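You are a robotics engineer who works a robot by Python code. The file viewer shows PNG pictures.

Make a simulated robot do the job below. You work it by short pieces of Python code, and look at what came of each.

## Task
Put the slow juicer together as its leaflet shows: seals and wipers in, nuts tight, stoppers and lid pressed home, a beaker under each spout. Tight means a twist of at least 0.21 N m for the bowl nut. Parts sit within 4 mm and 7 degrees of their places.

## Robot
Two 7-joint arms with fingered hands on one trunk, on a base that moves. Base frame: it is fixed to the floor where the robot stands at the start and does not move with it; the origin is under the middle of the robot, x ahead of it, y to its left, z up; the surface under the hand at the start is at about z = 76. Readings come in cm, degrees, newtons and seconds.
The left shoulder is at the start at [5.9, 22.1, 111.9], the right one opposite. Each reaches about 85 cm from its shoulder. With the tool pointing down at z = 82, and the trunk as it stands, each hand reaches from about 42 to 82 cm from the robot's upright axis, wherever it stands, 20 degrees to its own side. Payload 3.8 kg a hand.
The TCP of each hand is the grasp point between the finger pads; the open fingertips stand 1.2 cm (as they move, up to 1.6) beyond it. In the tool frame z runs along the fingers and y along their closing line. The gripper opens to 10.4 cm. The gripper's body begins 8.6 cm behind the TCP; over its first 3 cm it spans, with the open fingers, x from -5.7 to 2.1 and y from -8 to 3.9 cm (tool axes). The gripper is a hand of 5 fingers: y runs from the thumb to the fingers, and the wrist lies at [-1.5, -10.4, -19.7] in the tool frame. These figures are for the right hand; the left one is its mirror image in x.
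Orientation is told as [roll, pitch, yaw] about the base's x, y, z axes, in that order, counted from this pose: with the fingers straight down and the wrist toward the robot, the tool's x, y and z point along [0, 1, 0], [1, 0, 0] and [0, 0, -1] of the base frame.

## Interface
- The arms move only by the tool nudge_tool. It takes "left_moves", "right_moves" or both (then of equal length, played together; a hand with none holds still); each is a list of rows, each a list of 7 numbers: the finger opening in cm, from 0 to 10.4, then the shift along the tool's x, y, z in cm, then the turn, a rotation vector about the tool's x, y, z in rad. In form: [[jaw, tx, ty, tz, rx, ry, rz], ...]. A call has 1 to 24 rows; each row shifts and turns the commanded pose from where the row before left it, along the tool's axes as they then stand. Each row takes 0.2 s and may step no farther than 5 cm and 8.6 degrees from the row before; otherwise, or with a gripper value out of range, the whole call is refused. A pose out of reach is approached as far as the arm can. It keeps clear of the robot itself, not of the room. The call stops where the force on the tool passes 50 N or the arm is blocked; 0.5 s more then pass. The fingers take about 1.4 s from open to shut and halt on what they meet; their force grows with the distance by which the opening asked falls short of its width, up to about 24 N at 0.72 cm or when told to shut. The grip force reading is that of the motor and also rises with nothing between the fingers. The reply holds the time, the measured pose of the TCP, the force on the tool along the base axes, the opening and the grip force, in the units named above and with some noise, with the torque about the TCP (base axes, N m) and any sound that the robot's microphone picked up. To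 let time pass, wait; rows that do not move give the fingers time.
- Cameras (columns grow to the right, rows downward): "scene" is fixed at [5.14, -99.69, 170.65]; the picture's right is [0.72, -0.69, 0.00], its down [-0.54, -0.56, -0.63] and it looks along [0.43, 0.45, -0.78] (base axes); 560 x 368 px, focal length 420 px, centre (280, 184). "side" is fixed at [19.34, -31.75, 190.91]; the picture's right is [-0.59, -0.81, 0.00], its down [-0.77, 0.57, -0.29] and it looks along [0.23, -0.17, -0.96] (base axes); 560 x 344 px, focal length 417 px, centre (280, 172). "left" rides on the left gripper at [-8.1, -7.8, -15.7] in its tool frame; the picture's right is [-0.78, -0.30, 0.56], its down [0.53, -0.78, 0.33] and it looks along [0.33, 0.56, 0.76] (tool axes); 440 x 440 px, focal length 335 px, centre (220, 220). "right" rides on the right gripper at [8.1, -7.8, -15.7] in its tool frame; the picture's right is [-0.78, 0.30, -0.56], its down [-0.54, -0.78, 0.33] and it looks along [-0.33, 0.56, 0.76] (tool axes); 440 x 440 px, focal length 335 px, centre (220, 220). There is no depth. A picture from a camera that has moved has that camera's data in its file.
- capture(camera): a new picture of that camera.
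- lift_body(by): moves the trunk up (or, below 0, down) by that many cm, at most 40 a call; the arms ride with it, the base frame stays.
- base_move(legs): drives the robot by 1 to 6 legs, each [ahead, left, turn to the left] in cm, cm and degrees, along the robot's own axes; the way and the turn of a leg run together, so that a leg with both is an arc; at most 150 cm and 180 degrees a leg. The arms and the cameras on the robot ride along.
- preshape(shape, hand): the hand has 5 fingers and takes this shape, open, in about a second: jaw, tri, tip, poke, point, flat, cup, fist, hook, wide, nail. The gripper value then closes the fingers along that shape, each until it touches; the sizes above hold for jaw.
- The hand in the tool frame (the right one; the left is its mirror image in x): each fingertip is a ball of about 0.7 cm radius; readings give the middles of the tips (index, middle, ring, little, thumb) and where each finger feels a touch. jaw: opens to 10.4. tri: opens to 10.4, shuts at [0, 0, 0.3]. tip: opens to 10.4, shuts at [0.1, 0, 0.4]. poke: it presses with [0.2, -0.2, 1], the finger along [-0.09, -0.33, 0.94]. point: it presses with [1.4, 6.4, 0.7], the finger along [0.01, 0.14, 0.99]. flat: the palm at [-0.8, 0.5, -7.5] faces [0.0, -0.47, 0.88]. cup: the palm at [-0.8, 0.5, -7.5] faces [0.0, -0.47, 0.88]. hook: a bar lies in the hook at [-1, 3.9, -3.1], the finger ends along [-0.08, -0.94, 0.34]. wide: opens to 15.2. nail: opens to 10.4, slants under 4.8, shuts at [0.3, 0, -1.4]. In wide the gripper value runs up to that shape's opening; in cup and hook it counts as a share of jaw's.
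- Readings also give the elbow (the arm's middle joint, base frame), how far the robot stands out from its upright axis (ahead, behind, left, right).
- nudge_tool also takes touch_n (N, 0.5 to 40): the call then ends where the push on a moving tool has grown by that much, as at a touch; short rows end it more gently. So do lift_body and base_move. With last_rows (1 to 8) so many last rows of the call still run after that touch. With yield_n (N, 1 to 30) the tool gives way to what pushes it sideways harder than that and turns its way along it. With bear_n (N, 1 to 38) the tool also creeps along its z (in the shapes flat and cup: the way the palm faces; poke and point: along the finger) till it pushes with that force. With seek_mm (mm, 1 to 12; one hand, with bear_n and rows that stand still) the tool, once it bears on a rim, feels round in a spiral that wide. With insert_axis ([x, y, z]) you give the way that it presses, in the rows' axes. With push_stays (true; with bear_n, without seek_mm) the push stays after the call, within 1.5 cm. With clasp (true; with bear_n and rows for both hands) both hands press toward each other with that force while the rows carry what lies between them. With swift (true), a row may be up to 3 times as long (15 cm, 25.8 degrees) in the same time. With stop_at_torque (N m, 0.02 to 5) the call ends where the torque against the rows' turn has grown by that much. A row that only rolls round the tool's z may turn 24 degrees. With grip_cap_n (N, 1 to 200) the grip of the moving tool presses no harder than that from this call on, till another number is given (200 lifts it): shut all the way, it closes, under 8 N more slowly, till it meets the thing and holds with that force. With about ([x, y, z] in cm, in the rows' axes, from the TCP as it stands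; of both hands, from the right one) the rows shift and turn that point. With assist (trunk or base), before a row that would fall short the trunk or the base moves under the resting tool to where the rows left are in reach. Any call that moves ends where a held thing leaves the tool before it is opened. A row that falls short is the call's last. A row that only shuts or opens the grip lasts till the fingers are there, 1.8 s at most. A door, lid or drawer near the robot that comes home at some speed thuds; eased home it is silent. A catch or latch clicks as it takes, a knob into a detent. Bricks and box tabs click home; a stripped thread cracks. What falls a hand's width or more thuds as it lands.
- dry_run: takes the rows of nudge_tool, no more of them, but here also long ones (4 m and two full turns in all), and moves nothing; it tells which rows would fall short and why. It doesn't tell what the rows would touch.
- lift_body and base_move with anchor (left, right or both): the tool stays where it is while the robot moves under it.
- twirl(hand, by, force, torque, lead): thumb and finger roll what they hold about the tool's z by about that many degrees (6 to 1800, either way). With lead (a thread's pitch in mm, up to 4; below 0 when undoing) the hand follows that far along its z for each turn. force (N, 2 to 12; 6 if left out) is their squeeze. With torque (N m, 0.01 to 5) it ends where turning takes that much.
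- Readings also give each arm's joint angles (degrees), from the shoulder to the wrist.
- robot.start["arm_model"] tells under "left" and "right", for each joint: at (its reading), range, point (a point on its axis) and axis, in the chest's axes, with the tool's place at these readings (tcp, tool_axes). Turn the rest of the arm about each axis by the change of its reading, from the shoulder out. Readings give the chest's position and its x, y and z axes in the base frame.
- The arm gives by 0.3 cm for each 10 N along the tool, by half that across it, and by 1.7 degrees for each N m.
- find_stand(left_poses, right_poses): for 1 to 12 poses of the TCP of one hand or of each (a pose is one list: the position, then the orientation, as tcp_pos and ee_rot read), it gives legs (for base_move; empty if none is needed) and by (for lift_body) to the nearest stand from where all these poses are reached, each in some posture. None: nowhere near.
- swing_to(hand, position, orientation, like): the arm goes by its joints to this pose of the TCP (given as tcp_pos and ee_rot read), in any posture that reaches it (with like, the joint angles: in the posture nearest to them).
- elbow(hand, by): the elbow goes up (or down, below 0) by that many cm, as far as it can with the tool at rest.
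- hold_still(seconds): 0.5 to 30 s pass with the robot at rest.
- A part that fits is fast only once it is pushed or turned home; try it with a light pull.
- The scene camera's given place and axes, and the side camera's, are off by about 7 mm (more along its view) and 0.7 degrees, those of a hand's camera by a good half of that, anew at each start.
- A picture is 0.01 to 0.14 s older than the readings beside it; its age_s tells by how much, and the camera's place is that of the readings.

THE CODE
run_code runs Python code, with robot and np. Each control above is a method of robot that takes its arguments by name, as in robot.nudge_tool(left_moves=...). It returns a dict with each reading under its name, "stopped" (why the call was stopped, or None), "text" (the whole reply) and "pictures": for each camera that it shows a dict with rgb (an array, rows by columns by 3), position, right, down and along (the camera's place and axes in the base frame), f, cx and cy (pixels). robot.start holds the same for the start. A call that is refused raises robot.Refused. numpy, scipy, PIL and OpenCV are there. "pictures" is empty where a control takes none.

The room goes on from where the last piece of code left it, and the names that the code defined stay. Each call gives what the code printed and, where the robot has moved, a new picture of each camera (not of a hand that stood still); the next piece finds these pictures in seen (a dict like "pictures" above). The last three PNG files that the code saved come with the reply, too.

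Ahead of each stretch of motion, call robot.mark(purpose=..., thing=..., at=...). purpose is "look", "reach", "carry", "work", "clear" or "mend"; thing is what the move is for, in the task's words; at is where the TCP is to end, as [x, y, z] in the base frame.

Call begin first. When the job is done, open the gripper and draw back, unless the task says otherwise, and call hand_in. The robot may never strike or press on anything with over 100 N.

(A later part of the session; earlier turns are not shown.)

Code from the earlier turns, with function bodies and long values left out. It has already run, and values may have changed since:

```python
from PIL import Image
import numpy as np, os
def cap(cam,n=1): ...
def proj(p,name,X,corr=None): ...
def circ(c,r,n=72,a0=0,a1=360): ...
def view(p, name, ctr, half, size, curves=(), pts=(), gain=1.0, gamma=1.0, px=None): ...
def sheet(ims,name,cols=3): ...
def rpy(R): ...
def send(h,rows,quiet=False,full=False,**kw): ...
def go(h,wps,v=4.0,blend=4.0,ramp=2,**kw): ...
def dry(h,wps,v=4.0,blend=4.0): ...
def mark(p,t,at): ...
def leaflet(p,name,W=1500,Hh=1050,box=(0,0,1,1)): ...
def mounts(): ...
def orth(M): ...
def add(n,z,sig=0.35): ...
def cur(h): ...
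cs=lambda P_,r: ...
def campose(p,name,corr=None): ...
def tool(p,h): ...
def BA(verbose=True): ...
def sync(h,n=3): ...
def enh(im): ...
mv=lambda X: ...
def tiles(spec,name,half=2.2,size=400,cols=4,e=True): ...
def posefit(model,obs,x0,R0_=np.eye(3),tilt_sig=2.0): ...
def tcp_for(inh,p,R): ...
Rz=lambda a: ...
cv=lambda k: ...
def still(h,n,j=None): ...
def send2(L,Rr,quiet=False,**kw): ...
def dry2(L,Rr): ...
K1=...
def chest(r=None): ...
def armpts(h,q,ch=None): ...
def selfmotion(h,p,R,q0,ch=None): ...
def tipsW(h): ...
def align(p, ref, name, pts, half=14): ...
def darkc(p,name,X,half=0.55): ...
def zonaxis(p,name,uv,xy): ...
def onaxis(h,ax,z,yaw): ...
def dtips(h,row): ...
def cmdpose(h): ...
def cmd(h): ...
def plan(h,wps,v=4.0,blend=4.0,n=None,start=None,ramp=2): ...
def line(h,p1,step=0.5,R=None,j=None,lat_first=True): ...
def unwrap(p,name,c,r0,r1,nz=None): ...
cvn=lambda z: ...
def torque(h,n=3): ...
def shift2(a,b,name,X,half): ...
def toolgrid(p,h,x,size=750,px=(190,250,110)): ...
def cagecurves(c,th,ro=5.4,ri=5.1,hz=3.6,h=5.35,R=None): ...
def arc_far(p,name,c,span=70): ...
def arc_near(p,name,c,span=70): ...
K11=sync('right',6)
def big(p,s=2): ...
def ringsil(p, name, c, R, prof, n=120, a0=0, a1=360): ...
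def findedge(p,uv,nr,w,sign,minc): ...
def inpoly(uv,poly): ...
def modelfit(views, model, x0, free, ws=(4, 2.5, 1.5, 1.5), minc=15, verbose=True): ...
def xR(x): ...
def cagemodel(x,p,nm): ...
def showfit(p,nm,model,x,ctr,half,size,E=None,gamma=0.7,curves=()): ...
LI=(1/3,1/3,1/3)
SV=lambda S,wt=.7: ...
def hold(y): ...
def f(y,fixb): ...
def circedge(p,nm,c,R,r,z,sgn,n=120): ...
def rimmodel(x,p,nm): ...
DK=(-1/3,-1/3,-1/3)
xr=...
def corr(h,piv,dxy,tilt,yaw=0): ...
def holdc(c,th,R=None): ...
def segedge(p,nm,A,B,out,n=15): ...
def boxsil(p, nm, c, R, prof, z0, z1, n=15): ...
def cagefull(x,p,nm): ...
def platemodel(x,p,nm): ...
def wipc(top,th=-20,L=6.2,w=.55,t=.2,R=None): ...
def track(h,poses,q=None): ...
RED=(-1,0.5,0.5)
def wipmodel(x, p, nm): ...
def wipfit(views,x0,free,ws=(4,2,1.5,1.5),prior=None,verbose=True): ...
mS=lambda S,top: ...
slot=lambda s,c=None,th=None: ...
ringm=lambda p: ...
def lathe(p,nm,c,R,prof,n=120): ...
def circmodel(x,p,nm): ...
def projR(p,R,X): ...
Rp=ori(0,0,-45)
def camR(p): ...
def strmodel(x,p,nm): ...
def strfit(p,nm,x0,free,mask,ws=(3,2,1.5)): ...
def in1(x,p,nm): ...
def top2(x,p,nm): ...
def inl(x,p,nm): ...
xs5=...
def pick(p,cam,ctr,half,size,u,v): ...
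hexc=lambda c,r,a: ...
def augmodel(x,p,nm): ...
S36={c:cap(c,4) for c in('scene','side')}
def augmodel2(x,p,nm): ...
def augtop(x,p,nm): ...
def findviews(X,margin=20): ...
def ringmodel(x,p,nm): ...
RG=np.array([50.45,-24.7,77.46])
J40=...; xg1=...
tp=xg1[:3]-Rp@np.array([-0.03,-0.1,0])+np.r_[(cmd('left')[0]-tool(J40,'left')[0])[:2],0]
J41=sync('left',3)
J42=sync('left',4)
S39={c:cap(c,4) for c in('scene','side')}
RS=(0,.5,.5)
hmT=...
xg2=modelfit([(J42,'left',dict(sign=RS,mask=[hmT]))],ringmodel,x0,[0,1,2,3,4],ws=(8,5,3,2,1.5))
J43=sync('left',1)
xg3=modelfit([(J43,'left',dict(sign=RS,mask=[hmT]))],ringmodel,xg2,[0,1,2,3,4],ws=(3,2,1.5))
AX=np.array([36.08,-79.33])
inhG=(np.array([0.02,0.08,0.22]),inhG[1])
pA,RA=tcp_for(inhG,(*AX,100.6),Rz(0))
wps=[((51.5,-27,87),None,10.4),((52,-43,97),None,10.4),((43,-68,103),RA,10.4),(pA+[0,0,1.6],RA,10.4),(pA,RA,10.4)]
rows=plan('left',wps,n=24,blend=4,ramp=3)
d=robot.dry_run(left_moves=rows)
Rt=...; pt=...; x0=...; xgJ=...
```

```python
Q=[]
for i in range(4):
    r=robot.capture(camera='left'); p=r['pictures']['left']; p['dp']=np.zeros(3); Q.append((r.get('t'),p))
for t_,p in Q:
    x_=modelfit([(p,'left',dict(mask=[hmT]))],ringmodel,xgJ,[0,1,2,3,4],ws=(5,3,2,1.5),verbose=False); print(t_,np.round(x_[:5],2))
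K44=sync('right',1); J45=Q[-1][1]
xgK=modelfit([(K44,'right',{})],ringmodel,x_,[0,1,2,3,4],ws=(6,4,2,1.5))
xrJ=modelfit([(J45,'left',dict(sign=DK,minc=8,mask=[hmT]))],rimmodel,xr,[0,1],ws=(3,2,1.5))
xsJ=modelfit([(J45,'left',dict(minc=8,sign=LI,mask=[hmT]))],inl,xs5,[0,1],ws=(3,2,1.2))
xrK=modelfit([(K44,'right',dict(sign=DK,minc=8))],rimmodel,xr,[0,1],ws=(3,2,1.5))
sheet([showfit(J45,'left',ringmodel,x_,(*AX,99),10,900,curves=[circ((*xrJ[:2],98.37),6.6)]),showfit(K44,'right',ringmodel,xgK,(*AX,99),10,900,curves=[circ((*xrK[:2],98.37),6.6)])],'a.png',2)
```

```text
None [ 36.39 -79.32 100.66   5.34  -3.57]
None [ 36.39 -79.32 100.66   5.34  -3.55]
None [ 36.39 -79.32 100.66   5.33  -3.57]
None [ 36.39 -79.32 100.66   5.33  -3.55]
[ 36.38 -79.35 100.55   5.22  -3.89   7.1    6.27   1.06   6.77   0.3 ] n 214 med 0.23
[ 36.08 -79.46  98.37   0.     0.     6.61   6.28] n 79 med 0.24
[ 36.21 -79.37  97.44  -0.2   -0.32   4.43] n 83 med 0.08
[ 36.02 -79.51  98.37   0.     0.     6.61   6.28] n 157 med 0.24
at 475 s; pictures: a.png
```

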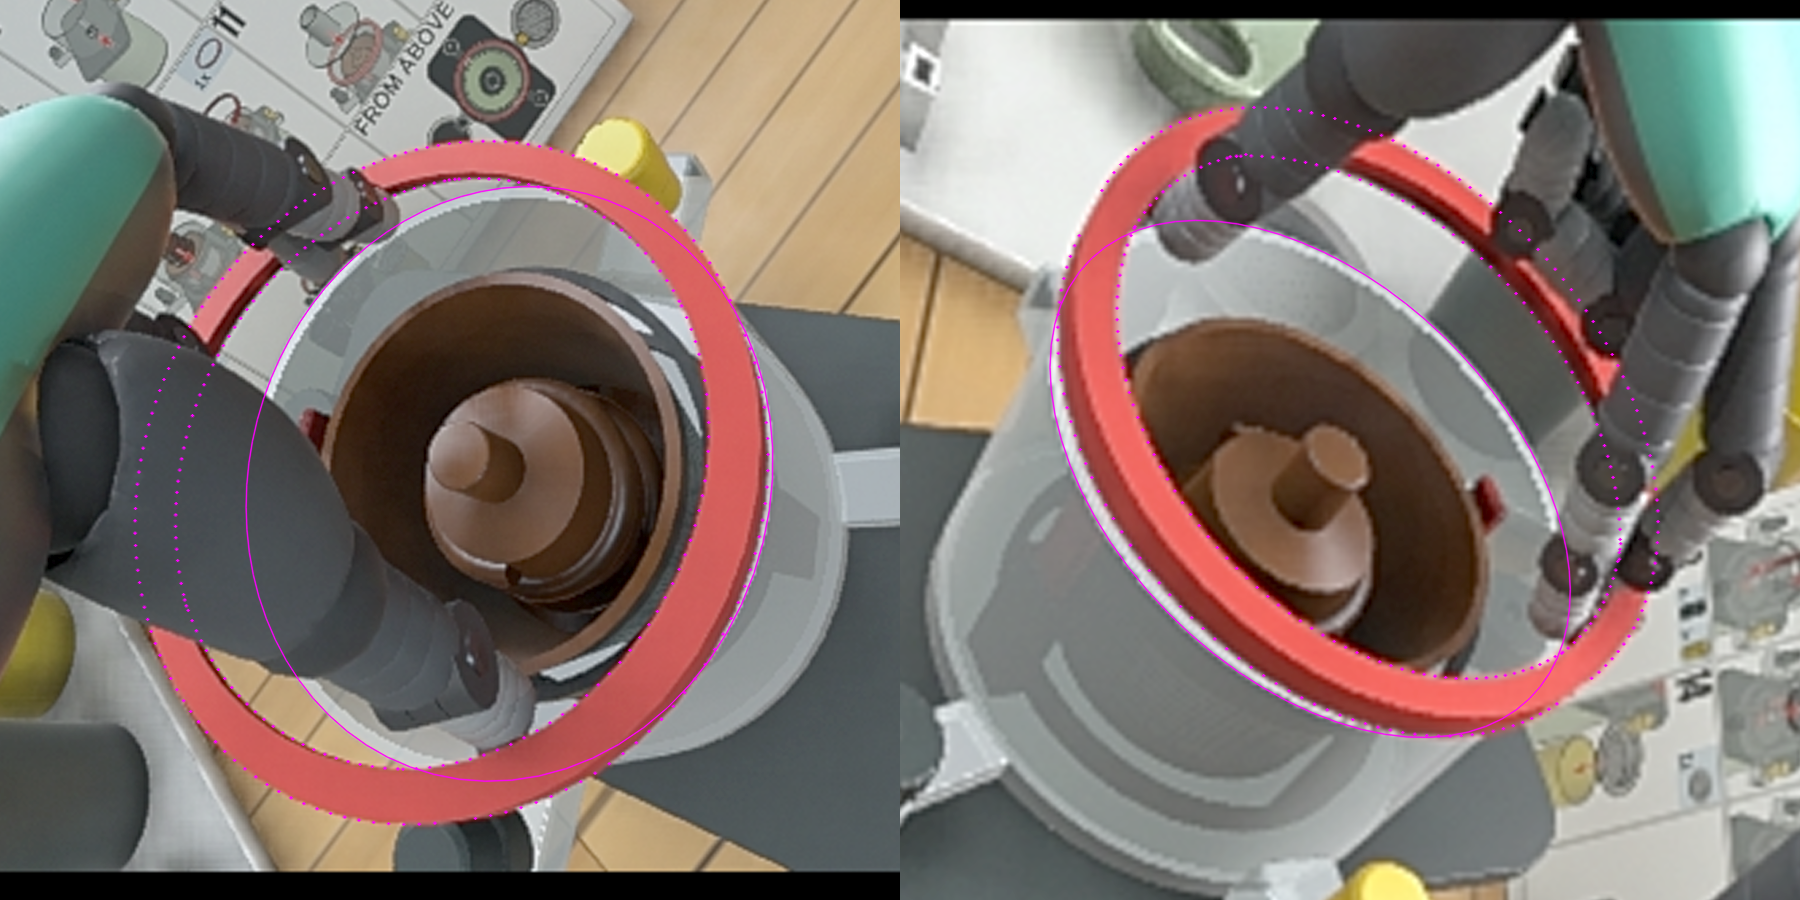

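```python
xm=0.5*(x_+xgK); dxy=0.5*((xrJ[:2]-x_[:2])+(xrK[:2]-xgK[:2]))+np.array([-0.02,-0.03]); print(dxy)
p1,R1=corr('left',xm[:3],dxy,xm[3:5]*0.85)
p0,R0_=cmd('left')
rows=plan('left',[(p1-[0,0,0.35],R1,10.4),(p1-[0,0,xm[2]-98.68],R1,10.4)],n=8,blend=0.2,ramp=1)
print(np.round(rows,2))
r=send('left',rows,touch_n=4,full=True)
J46=sync('left',1); K45=sync('right',1)
x0=xm.copy(); x0[:5]=(*AX,98.7,0,0)
xg5=modelfit([(J46,'left',dict(mask=[hmT])),(K45,'right',{})],ringmodel,x0,[0,1,2,3,4],ws=(6,4,2,1.5))
sheet([showfit(J46,'left',ringmodel,xg5,(*AX,99),10,900),showfit(K45,'right',ringmodel,xg5,(*AX,99),10,900)],'a.png',2)
```

```text
[-0.35 -0.18]
[[10.4  -0.03 -0.01  0.03 -0.   -0.01 -0.  ]
 [10.4  -0.08 -0.03  0.08 -0.   -0.02 -0.  ]
 [10.4  -0.08 -0.03  0.08 -0.   -0.02 -0.  ]
 [10.4  -0.08 -0.03  0.08 -0.   -0.02 -0.  ]
 [10.4  -0.06 -0.03  0.16 -0.   -0.02 -0.  ]
 [10.4   0.07 -0.02  0.61 -0.   -0.   -0.  ]
 [10.4   0.07 -0.02  0.64  0.    0.    0.  ]
 [10.4   0.03 -0.01  0.24  0.    0.    0.  ]]
t 477.6 stopped: stopped in row 8 (left hand): the force on the tool changed by as much as was asked; the commanded pose now lies on the row's line, as far along as the tool got
  left pos [35.88, -79.64, 99.61] rot [-6.4, -1.9, -44.8] F [2.6, -2.4, 1.6] T [-0.12, -0.16, -0.02] open 10.28 grip 0.0
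   q [109.3, -0.3, -87.8, 86.5, 64.7, -72.9, 73.4] elbow [40.07, -37.61, 116.62]
   tips [[-0.94, 5.78, 0.29], [0.84, 6.7, 0.21], [2.49, -0.64, -5.56], [3.62, -0.76, -6.1], [0.01, -6.09, 0.08]]
   | left_touch: [-, [0.9, 6.72, 0.79], -, -, [-0.15, -6.25, -1.51]]
   | left joints allow a turn about the tool's z of: [110.0, -60.0]
   | stopped in row 8 (left hand): the force on the tool changed by as much as was asked; the commanded pose now lies on the row's line, as far along as the tool got
[ 35.99 -79.41  98.79   2.06   5.61   7.1    6.27   1.06   6.77   0.3 ] n 333 med 0.39
at 478 s; pictures: scene, left, side, a.png
```

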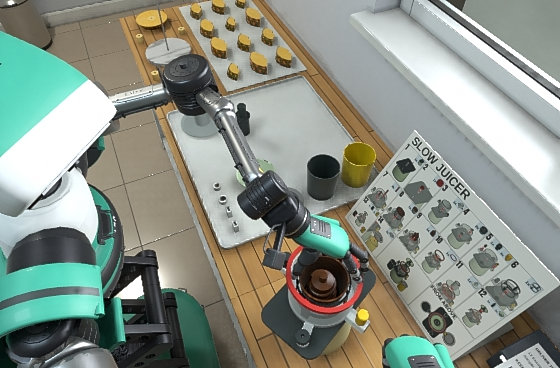

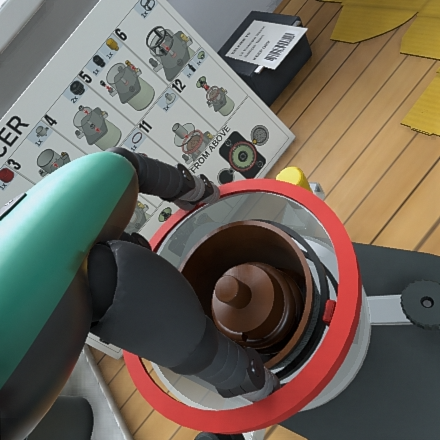

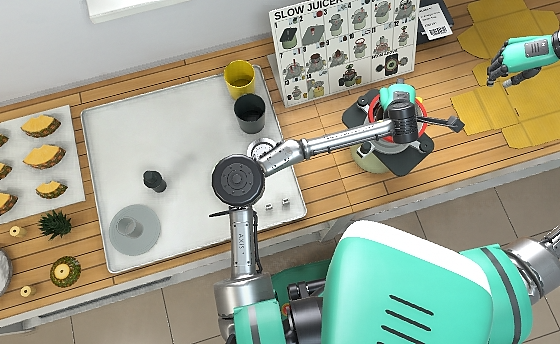

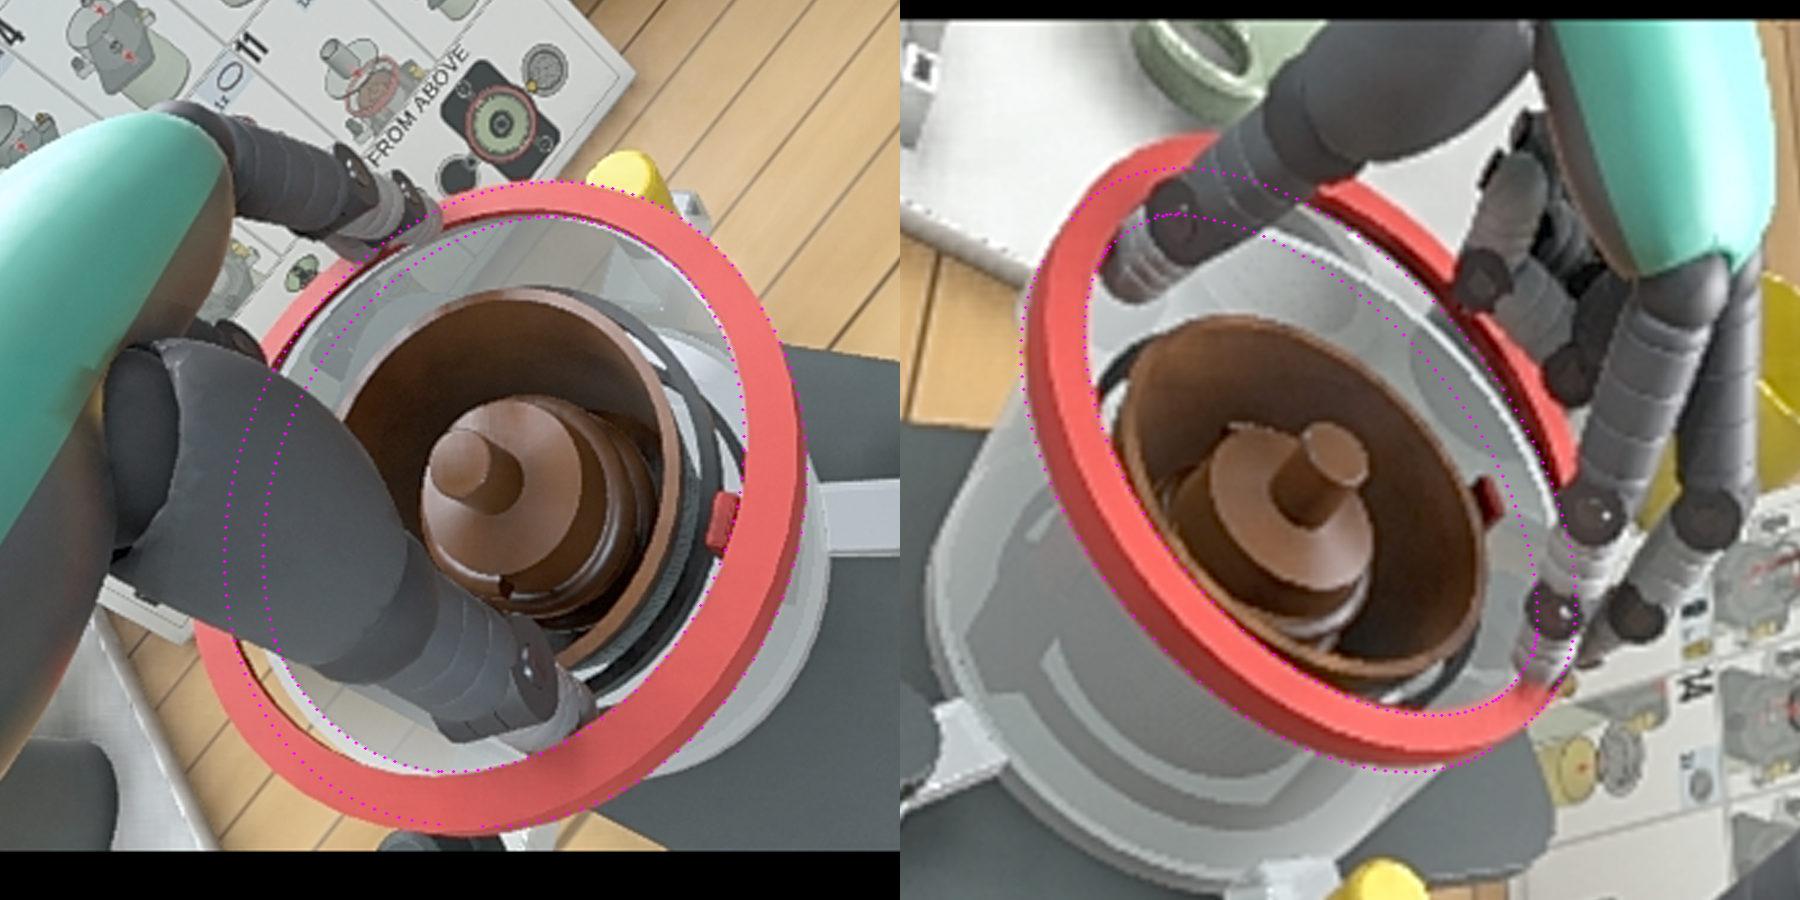

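```python
J47=sync('left',2); K46=sync('right',2); S40={c:cap(c,2) for c in('scene','side')}
best=None
for tx,ty in((6,6),(10,6),(6,10),(10,10),(8,2),(12,4)):
    x0=xm.copy(); x0[:5]=(36.1,-79.3,99.6,tx,ty)
    x_=modelfit([(J47,'left',dict(mask=[hmT])),(K46,'right',{}),(S40['scene'],'scene',dict(ws=.5))],ringmodel,x0,[0,1,2,3,4],ws=(8,6,4,2,1.5))
    n=sum(e[2].sum() for e in modelfit.E)
    if best is None or n>best[0]: best=(n,x_)
xg6=best[1]; print(xg6)
a=np.radians(np.arange(0,360,30)); P=xg6[:3]+np.stack([6.77*np.cos(a),6.77*np.sin(a),-1.06+0*a],1)@xR(xg6).T
for aa,q in zip(np.degrees(a),P): print(round(aa),'R',round(np.linalg.norm(q[:2]-AX),2),'z',round(q[2],2))
sheet([showfit(J47,'left',ringmodel,xg6,(*AX,99),10,620),showfit(K46,'right',ringmodel,xg6,(*AX,99),10,620),showfit(S40['scene'],'scene',ringmodel,xg6,(*AX,99),10,620)],'a.png',3)
```

```text
[ 35.91 -79.39  99.43   6.45   2.04   7.1    6.27   1.06   6.77   0.3 ] n 629 med 0.26
[ 35.91 -79.39  99.43   6.45   2.04   7.1    6.27   1.06   6.77   0.3 ] n 629 med 0.26
[ 35.91 -79.39  99.43   6.44   2.01   7.1    6.27   1.06   6.77   0.3 ] n 628 med 0.26
[ 35.91 -79.39  99.43   6.44   2.03   7.1    6.27   1.06   6.77   0.3 ] n 630 med 0.26
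[ 35.91 -79.39  99.43   6.45   2.04   7.1    6.27   1.06   6.77   0.3 ] n 630 med 0.26
[ 35.91 -79.39  99.43   6.45   2.04   7.1    6.27   1.06   6.77   0.3 ] n 629 med 0.26
[ 35.91 -79.39  99.43   6.44   2.03   7.1    6.27   1.06   6.77   0.3 ]
0 R 6.56 z 98.14
30 R 6.62 z 98.55
60 R 6.7 z 98.92
90 R 6.79 z 99.14
120 R 6.88 z 99.16
150 R 6.95 z 98.97
180 R 6.97 z 98.62
210 R 6.92 z 98.21
240 R 6.8 z 97.84
270 R 6.67 z 97.62
300 R 6.57 z 97.6
330 R 6.54 z 97.79
at 478 s; pictures: a.png
```

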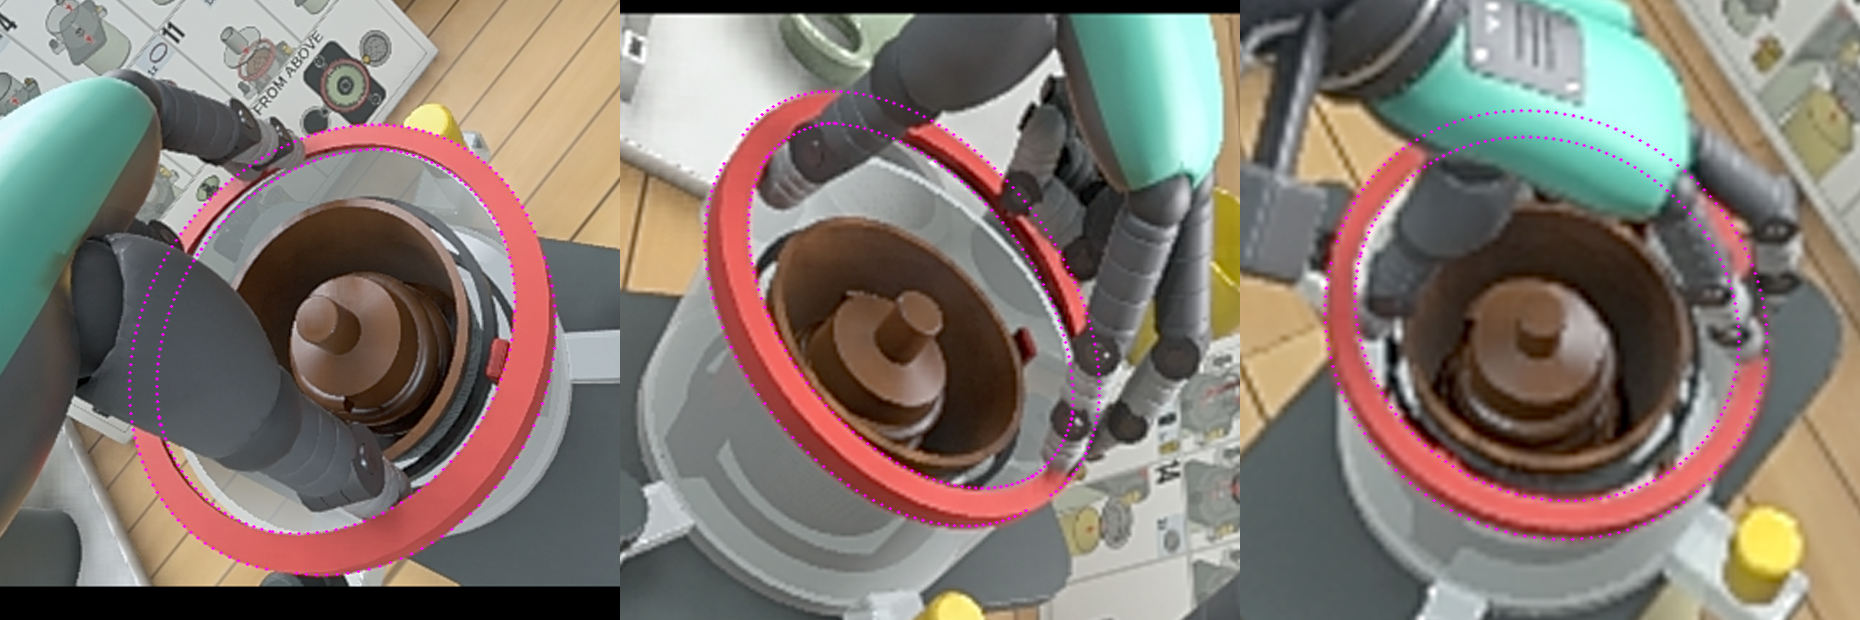

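```python
mark('clear','ring seal',(36,-79.5,103))
p0,R0_=cmd('left')
rows=plan('left',[(p0+[0,0,0.25],None,8.4),(p0+[0,0,0.6],None,8.0),(p0+[0,0,3.5],-45,7.5)],n=6,blend=0.2,ramp=1)
rows[0][0]=9.2; rows[1][0]=8.4
r=send('left',rows,full=True)
J48=sync('left',4); K47=sync('right',4); S41={c:cap(c,4) for c in('scene','side')}
x0=xm.copy(); x0[:5]=(*AX,98.7,0,0)
xg7=modelfit([(J48,'left',dict(mask=[hmT])),(K47,'right',{}),(S41['scene'],'scene',dict(ws=.5))],ringmodel,x0,[0,1,2,3,4],ws=(8,6,4,2,1.5))
sheet([showfit(J48,'left',ringmodel,xg7,(*AX,99),10,620),showfit(K47,'right',ringmodel,xg7,(*AX,99),10,620),showfit(S41['scene'],'scene',ringmodel,xg7,(*AX,99),10,620)],'a.png',3)
```

```text
t 479.6 stopped: None
  left pos [35.81, -79.42, 102.91] rot [-0.2, -0.2, -44.8] F [-0.1, 0.5, 0.0] T [0.01, -0.02, -0.01] open 7.63 grip 0.2
   q [113.8, -5.1, -85.7, 80.2, 69.0, -79.9, 67.4] elbow [38.37, -38.98, 118.81]
   tips [[-0.86, 4.46, 0.43], [0.89, 4.69, 0.41], [2.49, -0.64, -5.56], [3.7, -0.84, -6.21], [0.07, -4.66, 0.28]]
   | left joints allow a turn about the tool's z of: [100.0, -40.0]
[ 35.96 -79.2   98.81   0.79  -2.81   7.1    6.27   1.06   6.77   0.3 ] n 588 med 0.36
at 480 s; pictures: scene, left, side, a.png
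```

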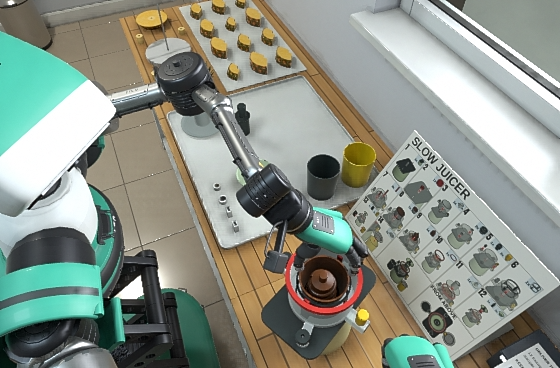

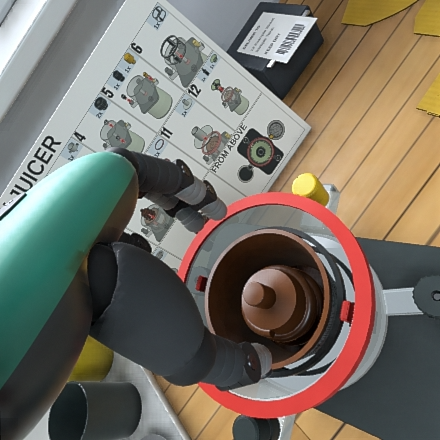

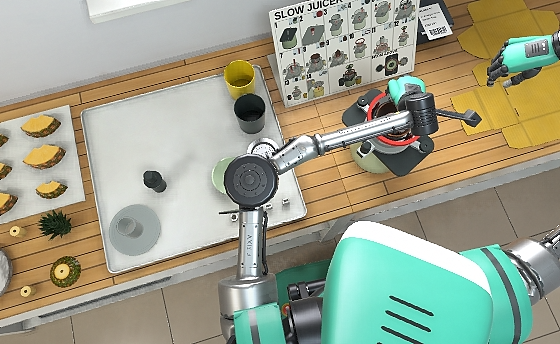

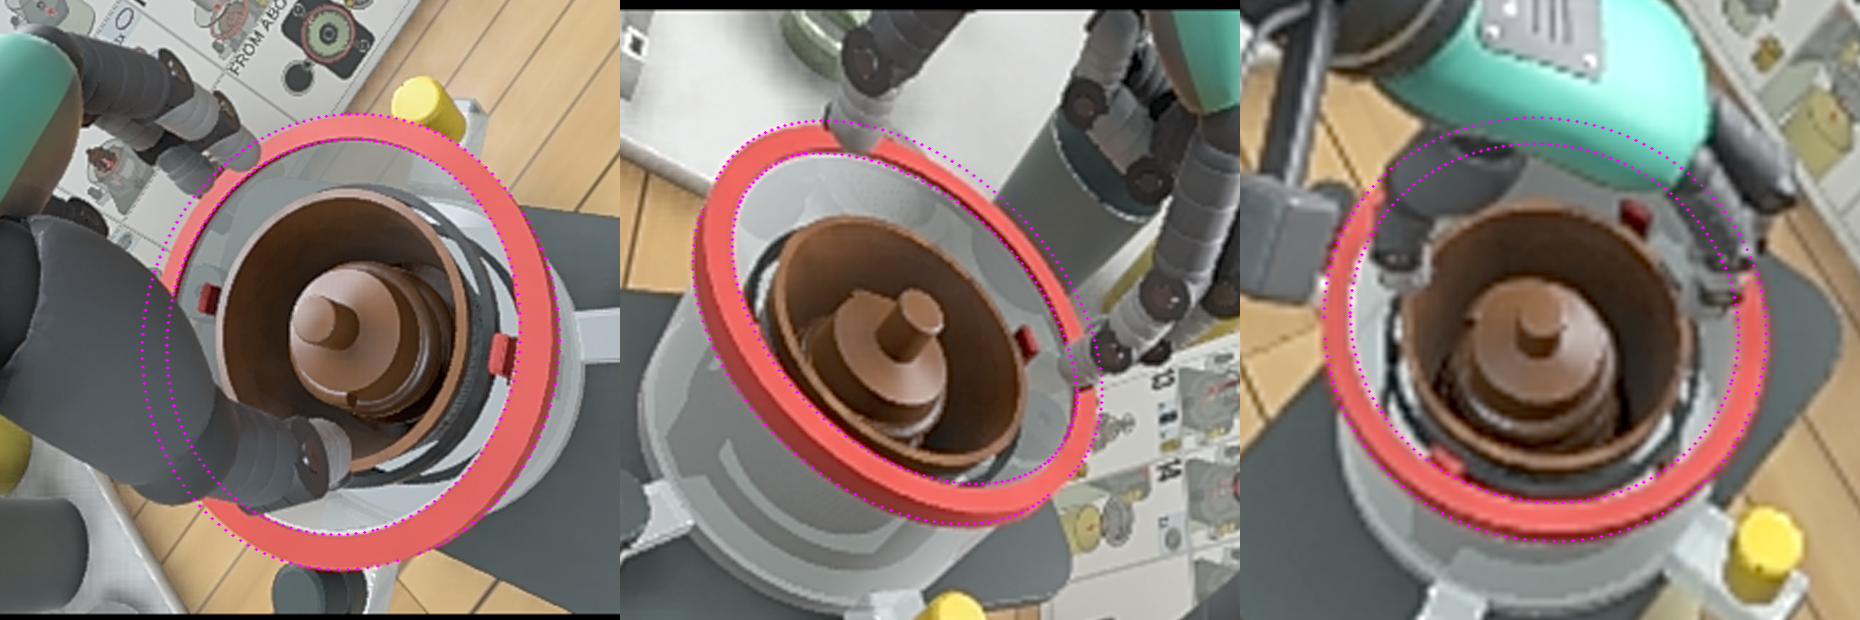

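```python
x0=xm.copy(); x0[:5]=(*AX,98.7,0,0)
xg7=modelfit([(J48,'left',dict(sign=RED,minc=25,mask=[hmT])),(K47,'right',dict(sign=RED,minc=25))],ringmodel,x0,[0,1,2,3,4],ws=(4,2,1.5))
xg8=modelfit([(S41['side'],'side',dict(sign=RED,minc=25,ws=.6)),(S41['scene'],'scene',dict(sign=RED,minc=25,ws=.6))],ringmodel,x0,[0,1,2,3,4],ws=(4,2,1.5))
sheet([showfit(J48,'left',ringmodel,xg7,(*AX,99),10,900),showfit(K47,'right',ringmodel,xg7,(*AX,99),10,900)],'a.png',2)
LD=np.array([56.8,-10,84.2])
cvs=lathe(0,0,LD,np.eye(3),[(2.4,0),(7.15,-6.4),(6.1,-7.8)])
sheet([view(p,c,LD-[0,0,5],10,620,cvs,gamma=1.3) for p,c in((S41['side'],'side'),(S39['side'],'side'),(S36['scene'],'scene'),(J40,'left'),(K11,'right'),(K1,'right'))],'b.png',3)
```

```text
[ 35.97 -79.2   98.66  -0.1   -0.53   7.1    6.27   1.06   6.77   0.3 ] n 418 med 0.27
[ 35.88 -79.22  98.92  -0.82  -1.37   7.1    6.27   1.06   6.77   0.3 ] n 298 med 0.22
at 480 s; pictures: a.png, b.png
```

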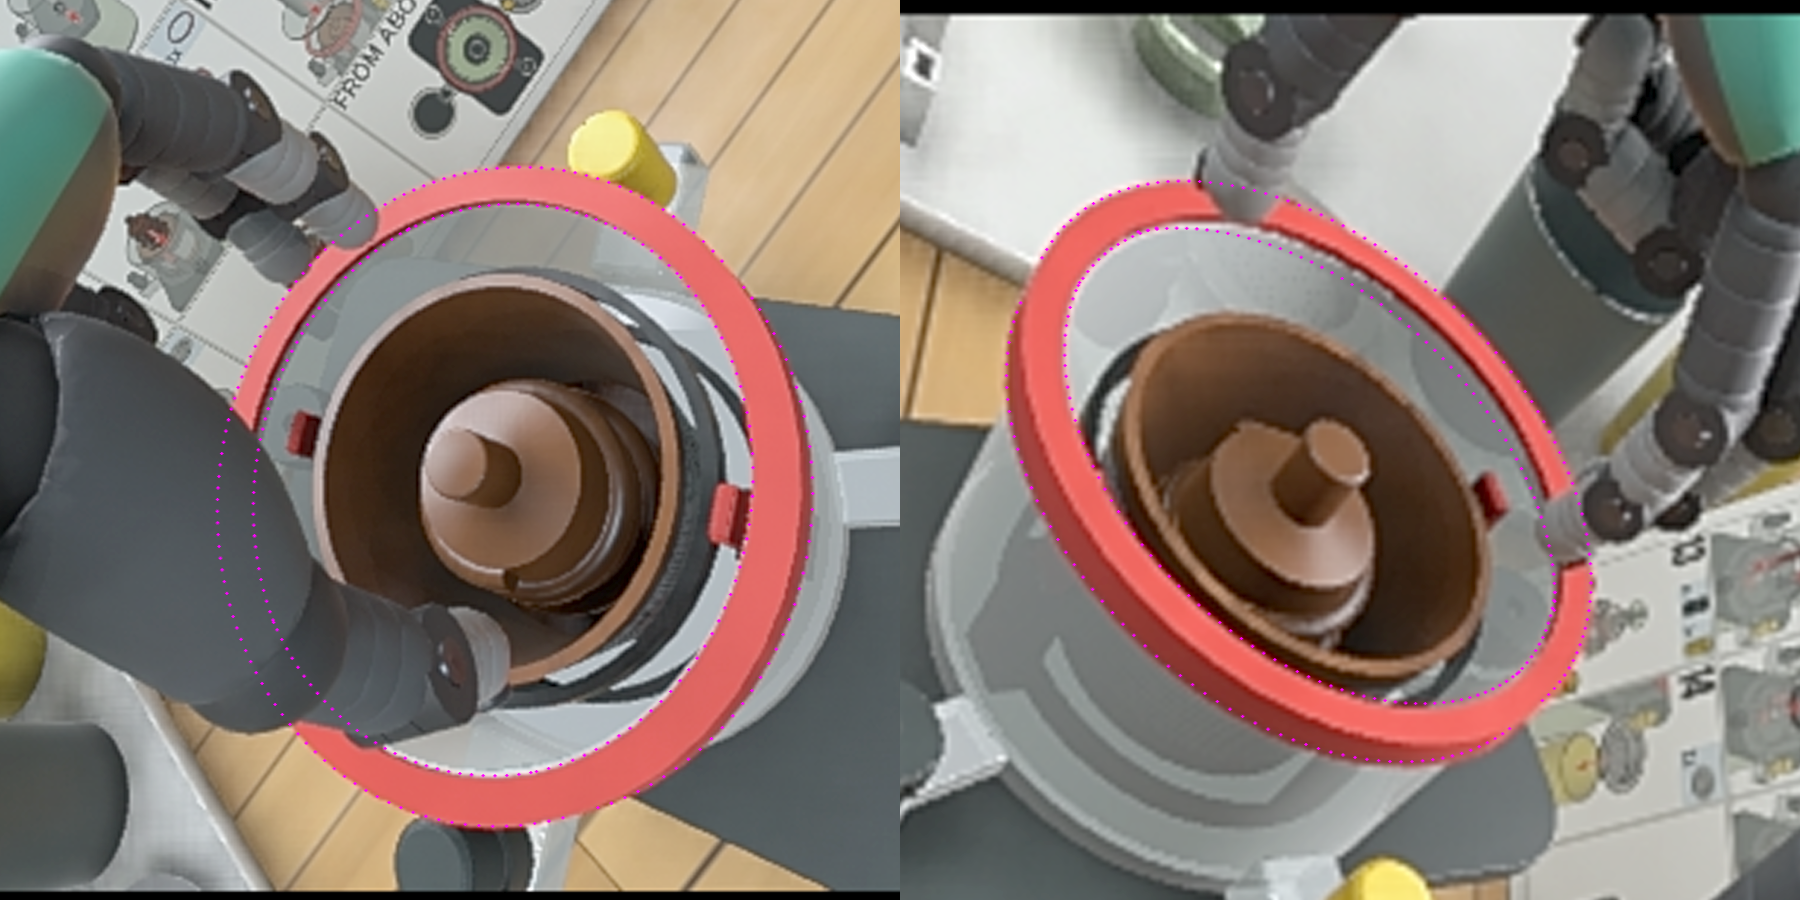

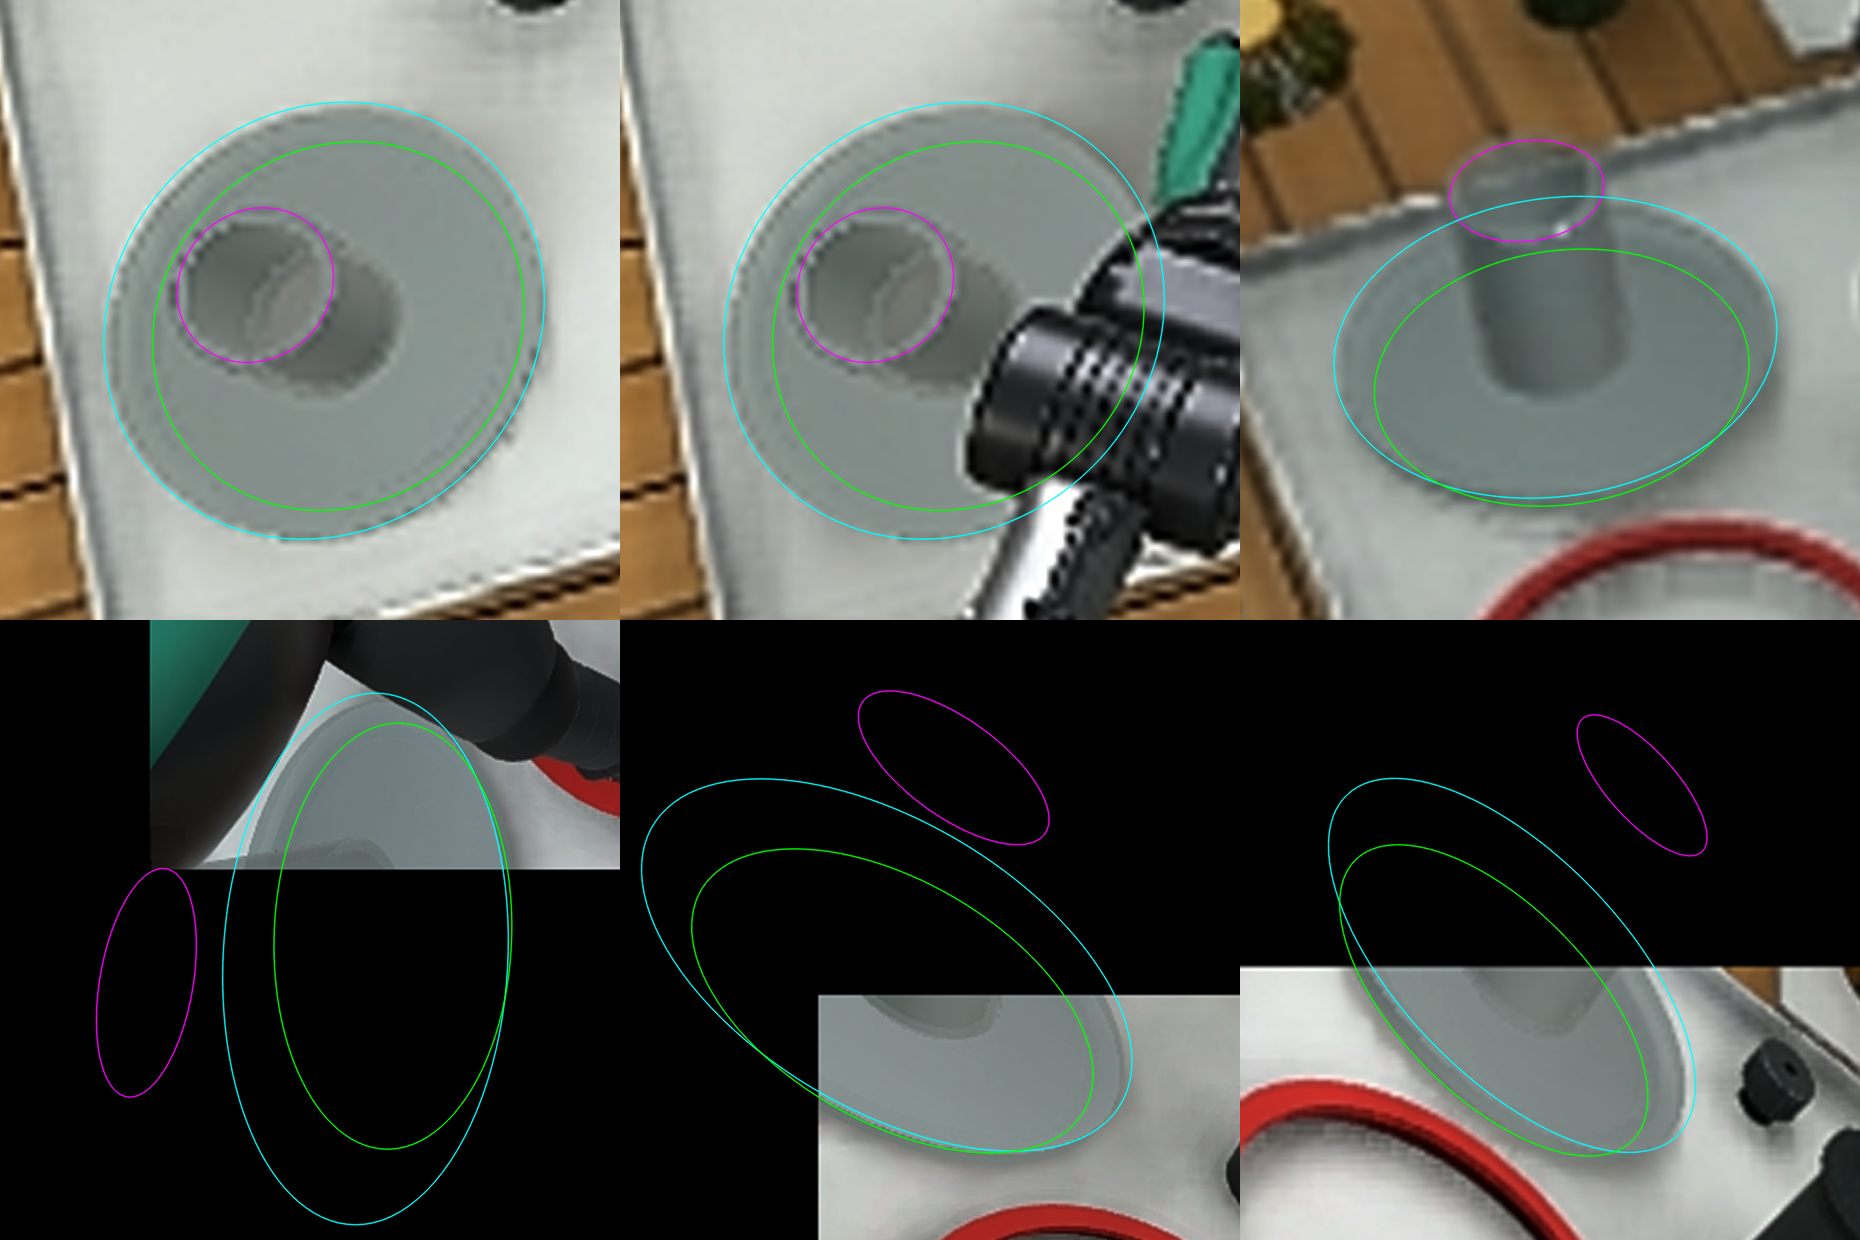

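```python
mark('reach','lid',(56.8,-10,82.8))
wps=[((43,-66,104),-42,7),((55,-35,98),-36,6.8),((56.8,-10.1,91),-30,6.6),((56.8,-10.1,87),-30,6.6)]
d=dry('left',wps,v=4.2)
if 'every row' in d['text']:
    r=go('left',wps,v=4.2,blend=4,full=True)
    J49=sync('left',6); S42={c:cap(c,5) for c in('scene','side')}
    xg8=modelfit([(S42['side'],'side',dict(sign=RED,minc=25,ws=.6)),(S42['scene'],'scene',dict(sign=RED,minc=25,ws=.6))],ringmodel,xg7,[0,1,2,3,4],ws=(4,2,1.5))
    cvs=lathe(0,0,LD,np.eye(3),[(2.4,0),(7.1,-6.9),(6.1,-7.8)])
    sheet([view(J49,'left',LD-[0,0,5],9,900,cvs),enh(view(J49,'left',LD-[0,0,5],9,900))],'a.png',2)
```

```text
22 rows: every row is in reach
t 484.5 stopped: None
  left pos [56.67, -9.93, 87.09] rot [-0.2, -0.1, -29.9] F [-0.2, -0.1, 0.3] T [0.02, -0.03, -0.03] open 6.62 grip 0.0
   q [101.7, 115.5, -99.8, 113.4, 92.2, -46.1, -10.2] elbow [17.36, 6.27, 111.29]
   tips [[-0.85, 3.94, 0.44], [0.88, 4.12, 0.44], [2.52, -0.7, -5.6], [3.7, -0.84, -6.21], [0.07, -4.19, 0.37]]
   | left joints allow a turn about the tool's z of: [170.0, -160.0]
[ 35.89 -79.23  98.78   0.09  -0.27   7.1    6.27   1.06   6.77   0.3 ] n 572 med 0.14
at 484 s; pictures: scene, left, side, a.png
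```

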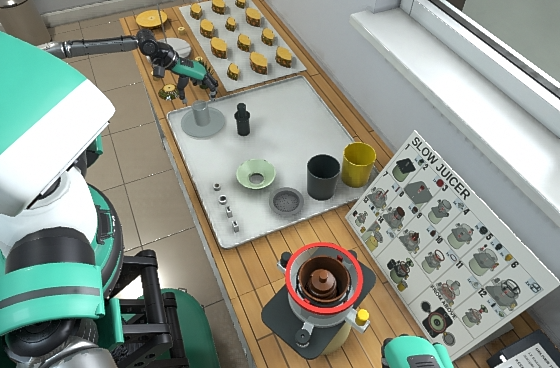

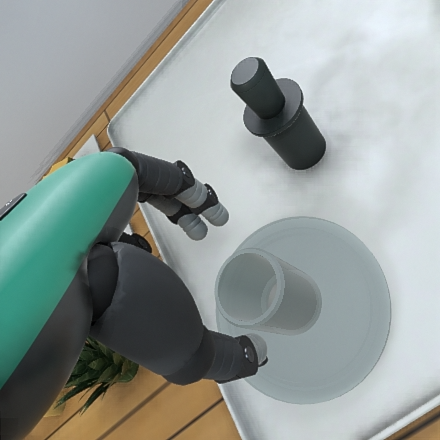

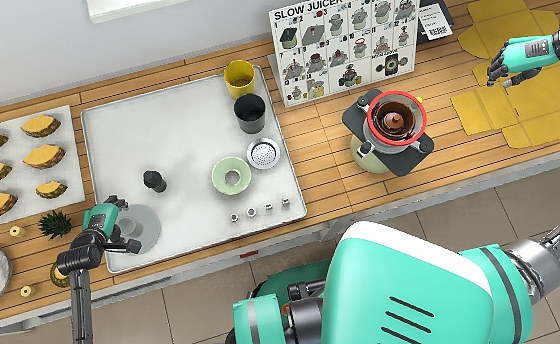

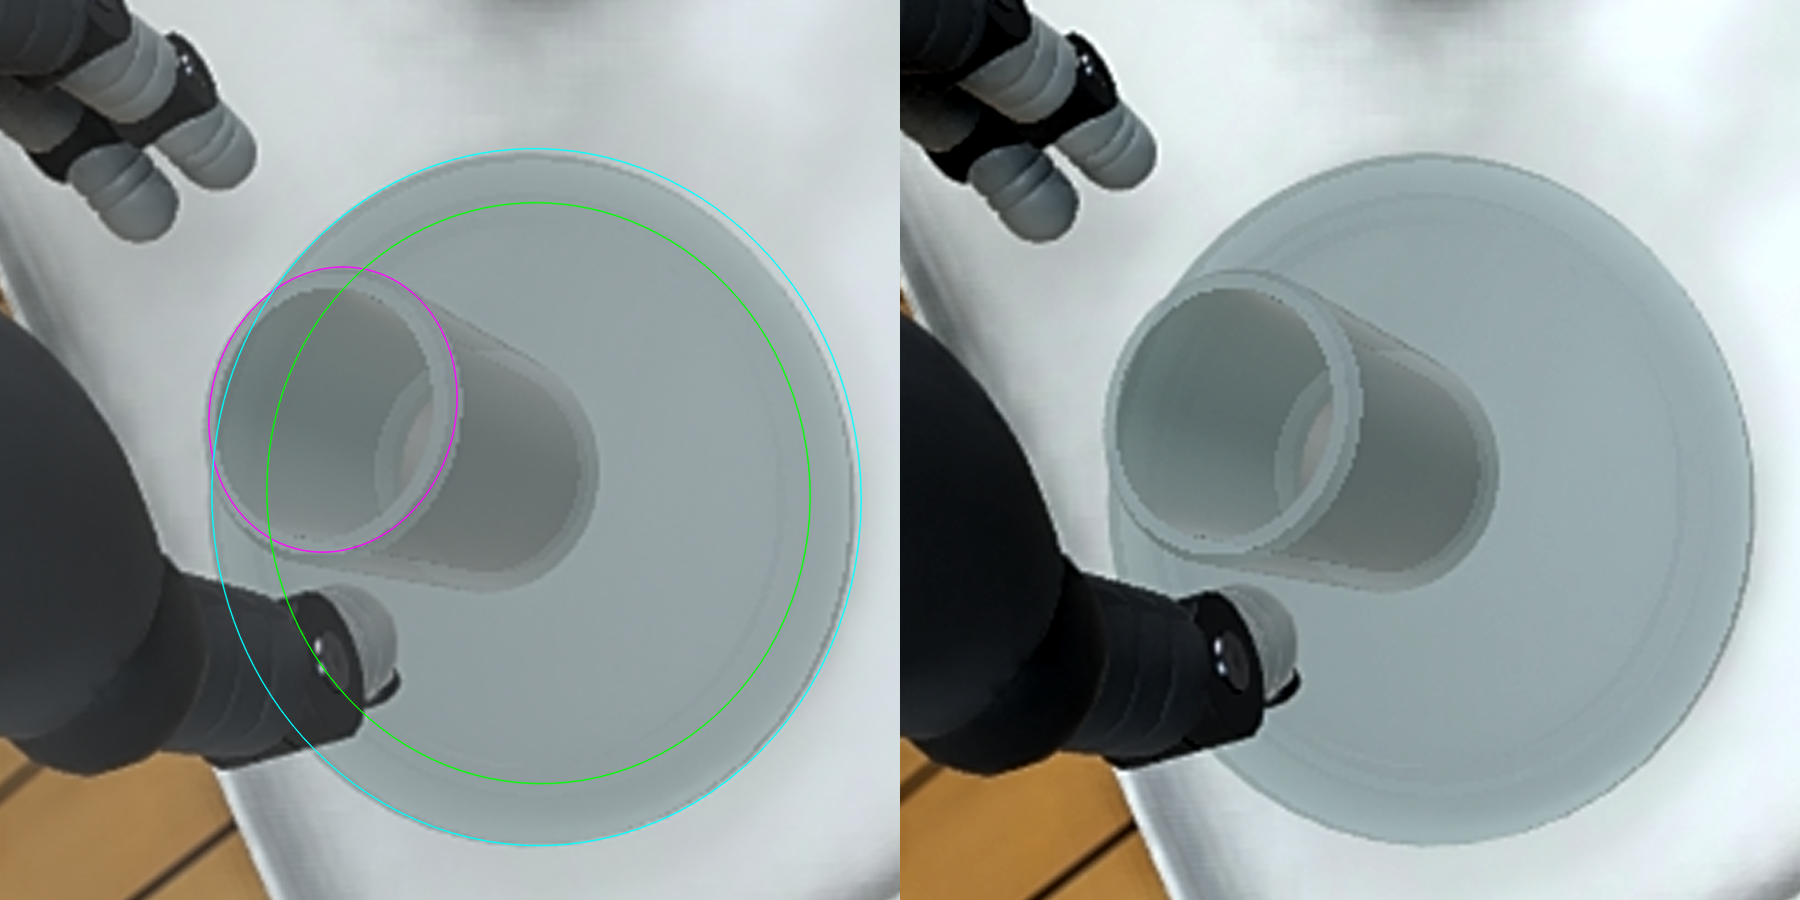

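```python
def lidmodel(x,p,nm):
    R=xR(x); rd,zd,hd,r1,r2=x[5:10]
    a=ringsil(p,nm,x[:3],R,[(rd,zd),(rd,zd-hd),(rd-1.5,zd)],n=140)
    # keep only the outer silhouette
    ctr=proj(p,nm,x[:3]+R@[0,0,zd]); k=len(a[0])//2
    out=((a[0][:k]-ctr)*a[1][:k]).sum(1).mean()>0
    a=(a[0][:k],a[1][:k]) if out else (a[0][k:],a[1][k:])
    b=circedge(p,nm,x[:3],R,r1,0,1,50); c=circedge(p,nm,x[:3],R,r2,0,1,50)
    return np.concatenate([a[0],b[0],c[0]]),np.concatenate([a[1],b[1],c[1]])
hmL=[(0,150),(140,145),(232,205),(225,232),(190,245),(165,250),(210,325),(268,330),(268,370),(190,390),(0,440)]
xl=modelfit([(J49,'left',dict(minc=5,mask=[hmL])),(K11,'right',dict(minc=5)),(J40,'left',dict(minc=5,mask=[hmT])),(S41['side'],'side',dict(minc=5,ws=.5)),(S36['scene'],'scene',dict(minc=5,ws=.5))],lidmodel,[56.75,-9.95,84.2,0,0,7.05,-6.9,.3,2.45,2.12],[0,1,2,5,6,8,9],ws=(3,2,1.5))
sheet([showfit(J49,'left',lidmodel,xl,LD-[0,0,5],9,620),showfit(K11,'right',lidmodel,xl,LD-[0,0,7],9,620),showfit(S36['scene'],'scene',lidmodel,xl,LD-[0,0,5],9,620)],'a.png',3)
Image.fromarray(enh(view(K11,'right',LD+[-5,-4,-7.2],3,900))).save('b.png')
```

```text
[56.89 -9.87 84.15  0.    0.    7.09 -6.91  0.3   2.44  2.12] n 613 med 0.25
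at 484 s; pictures: a.png, b.png
```

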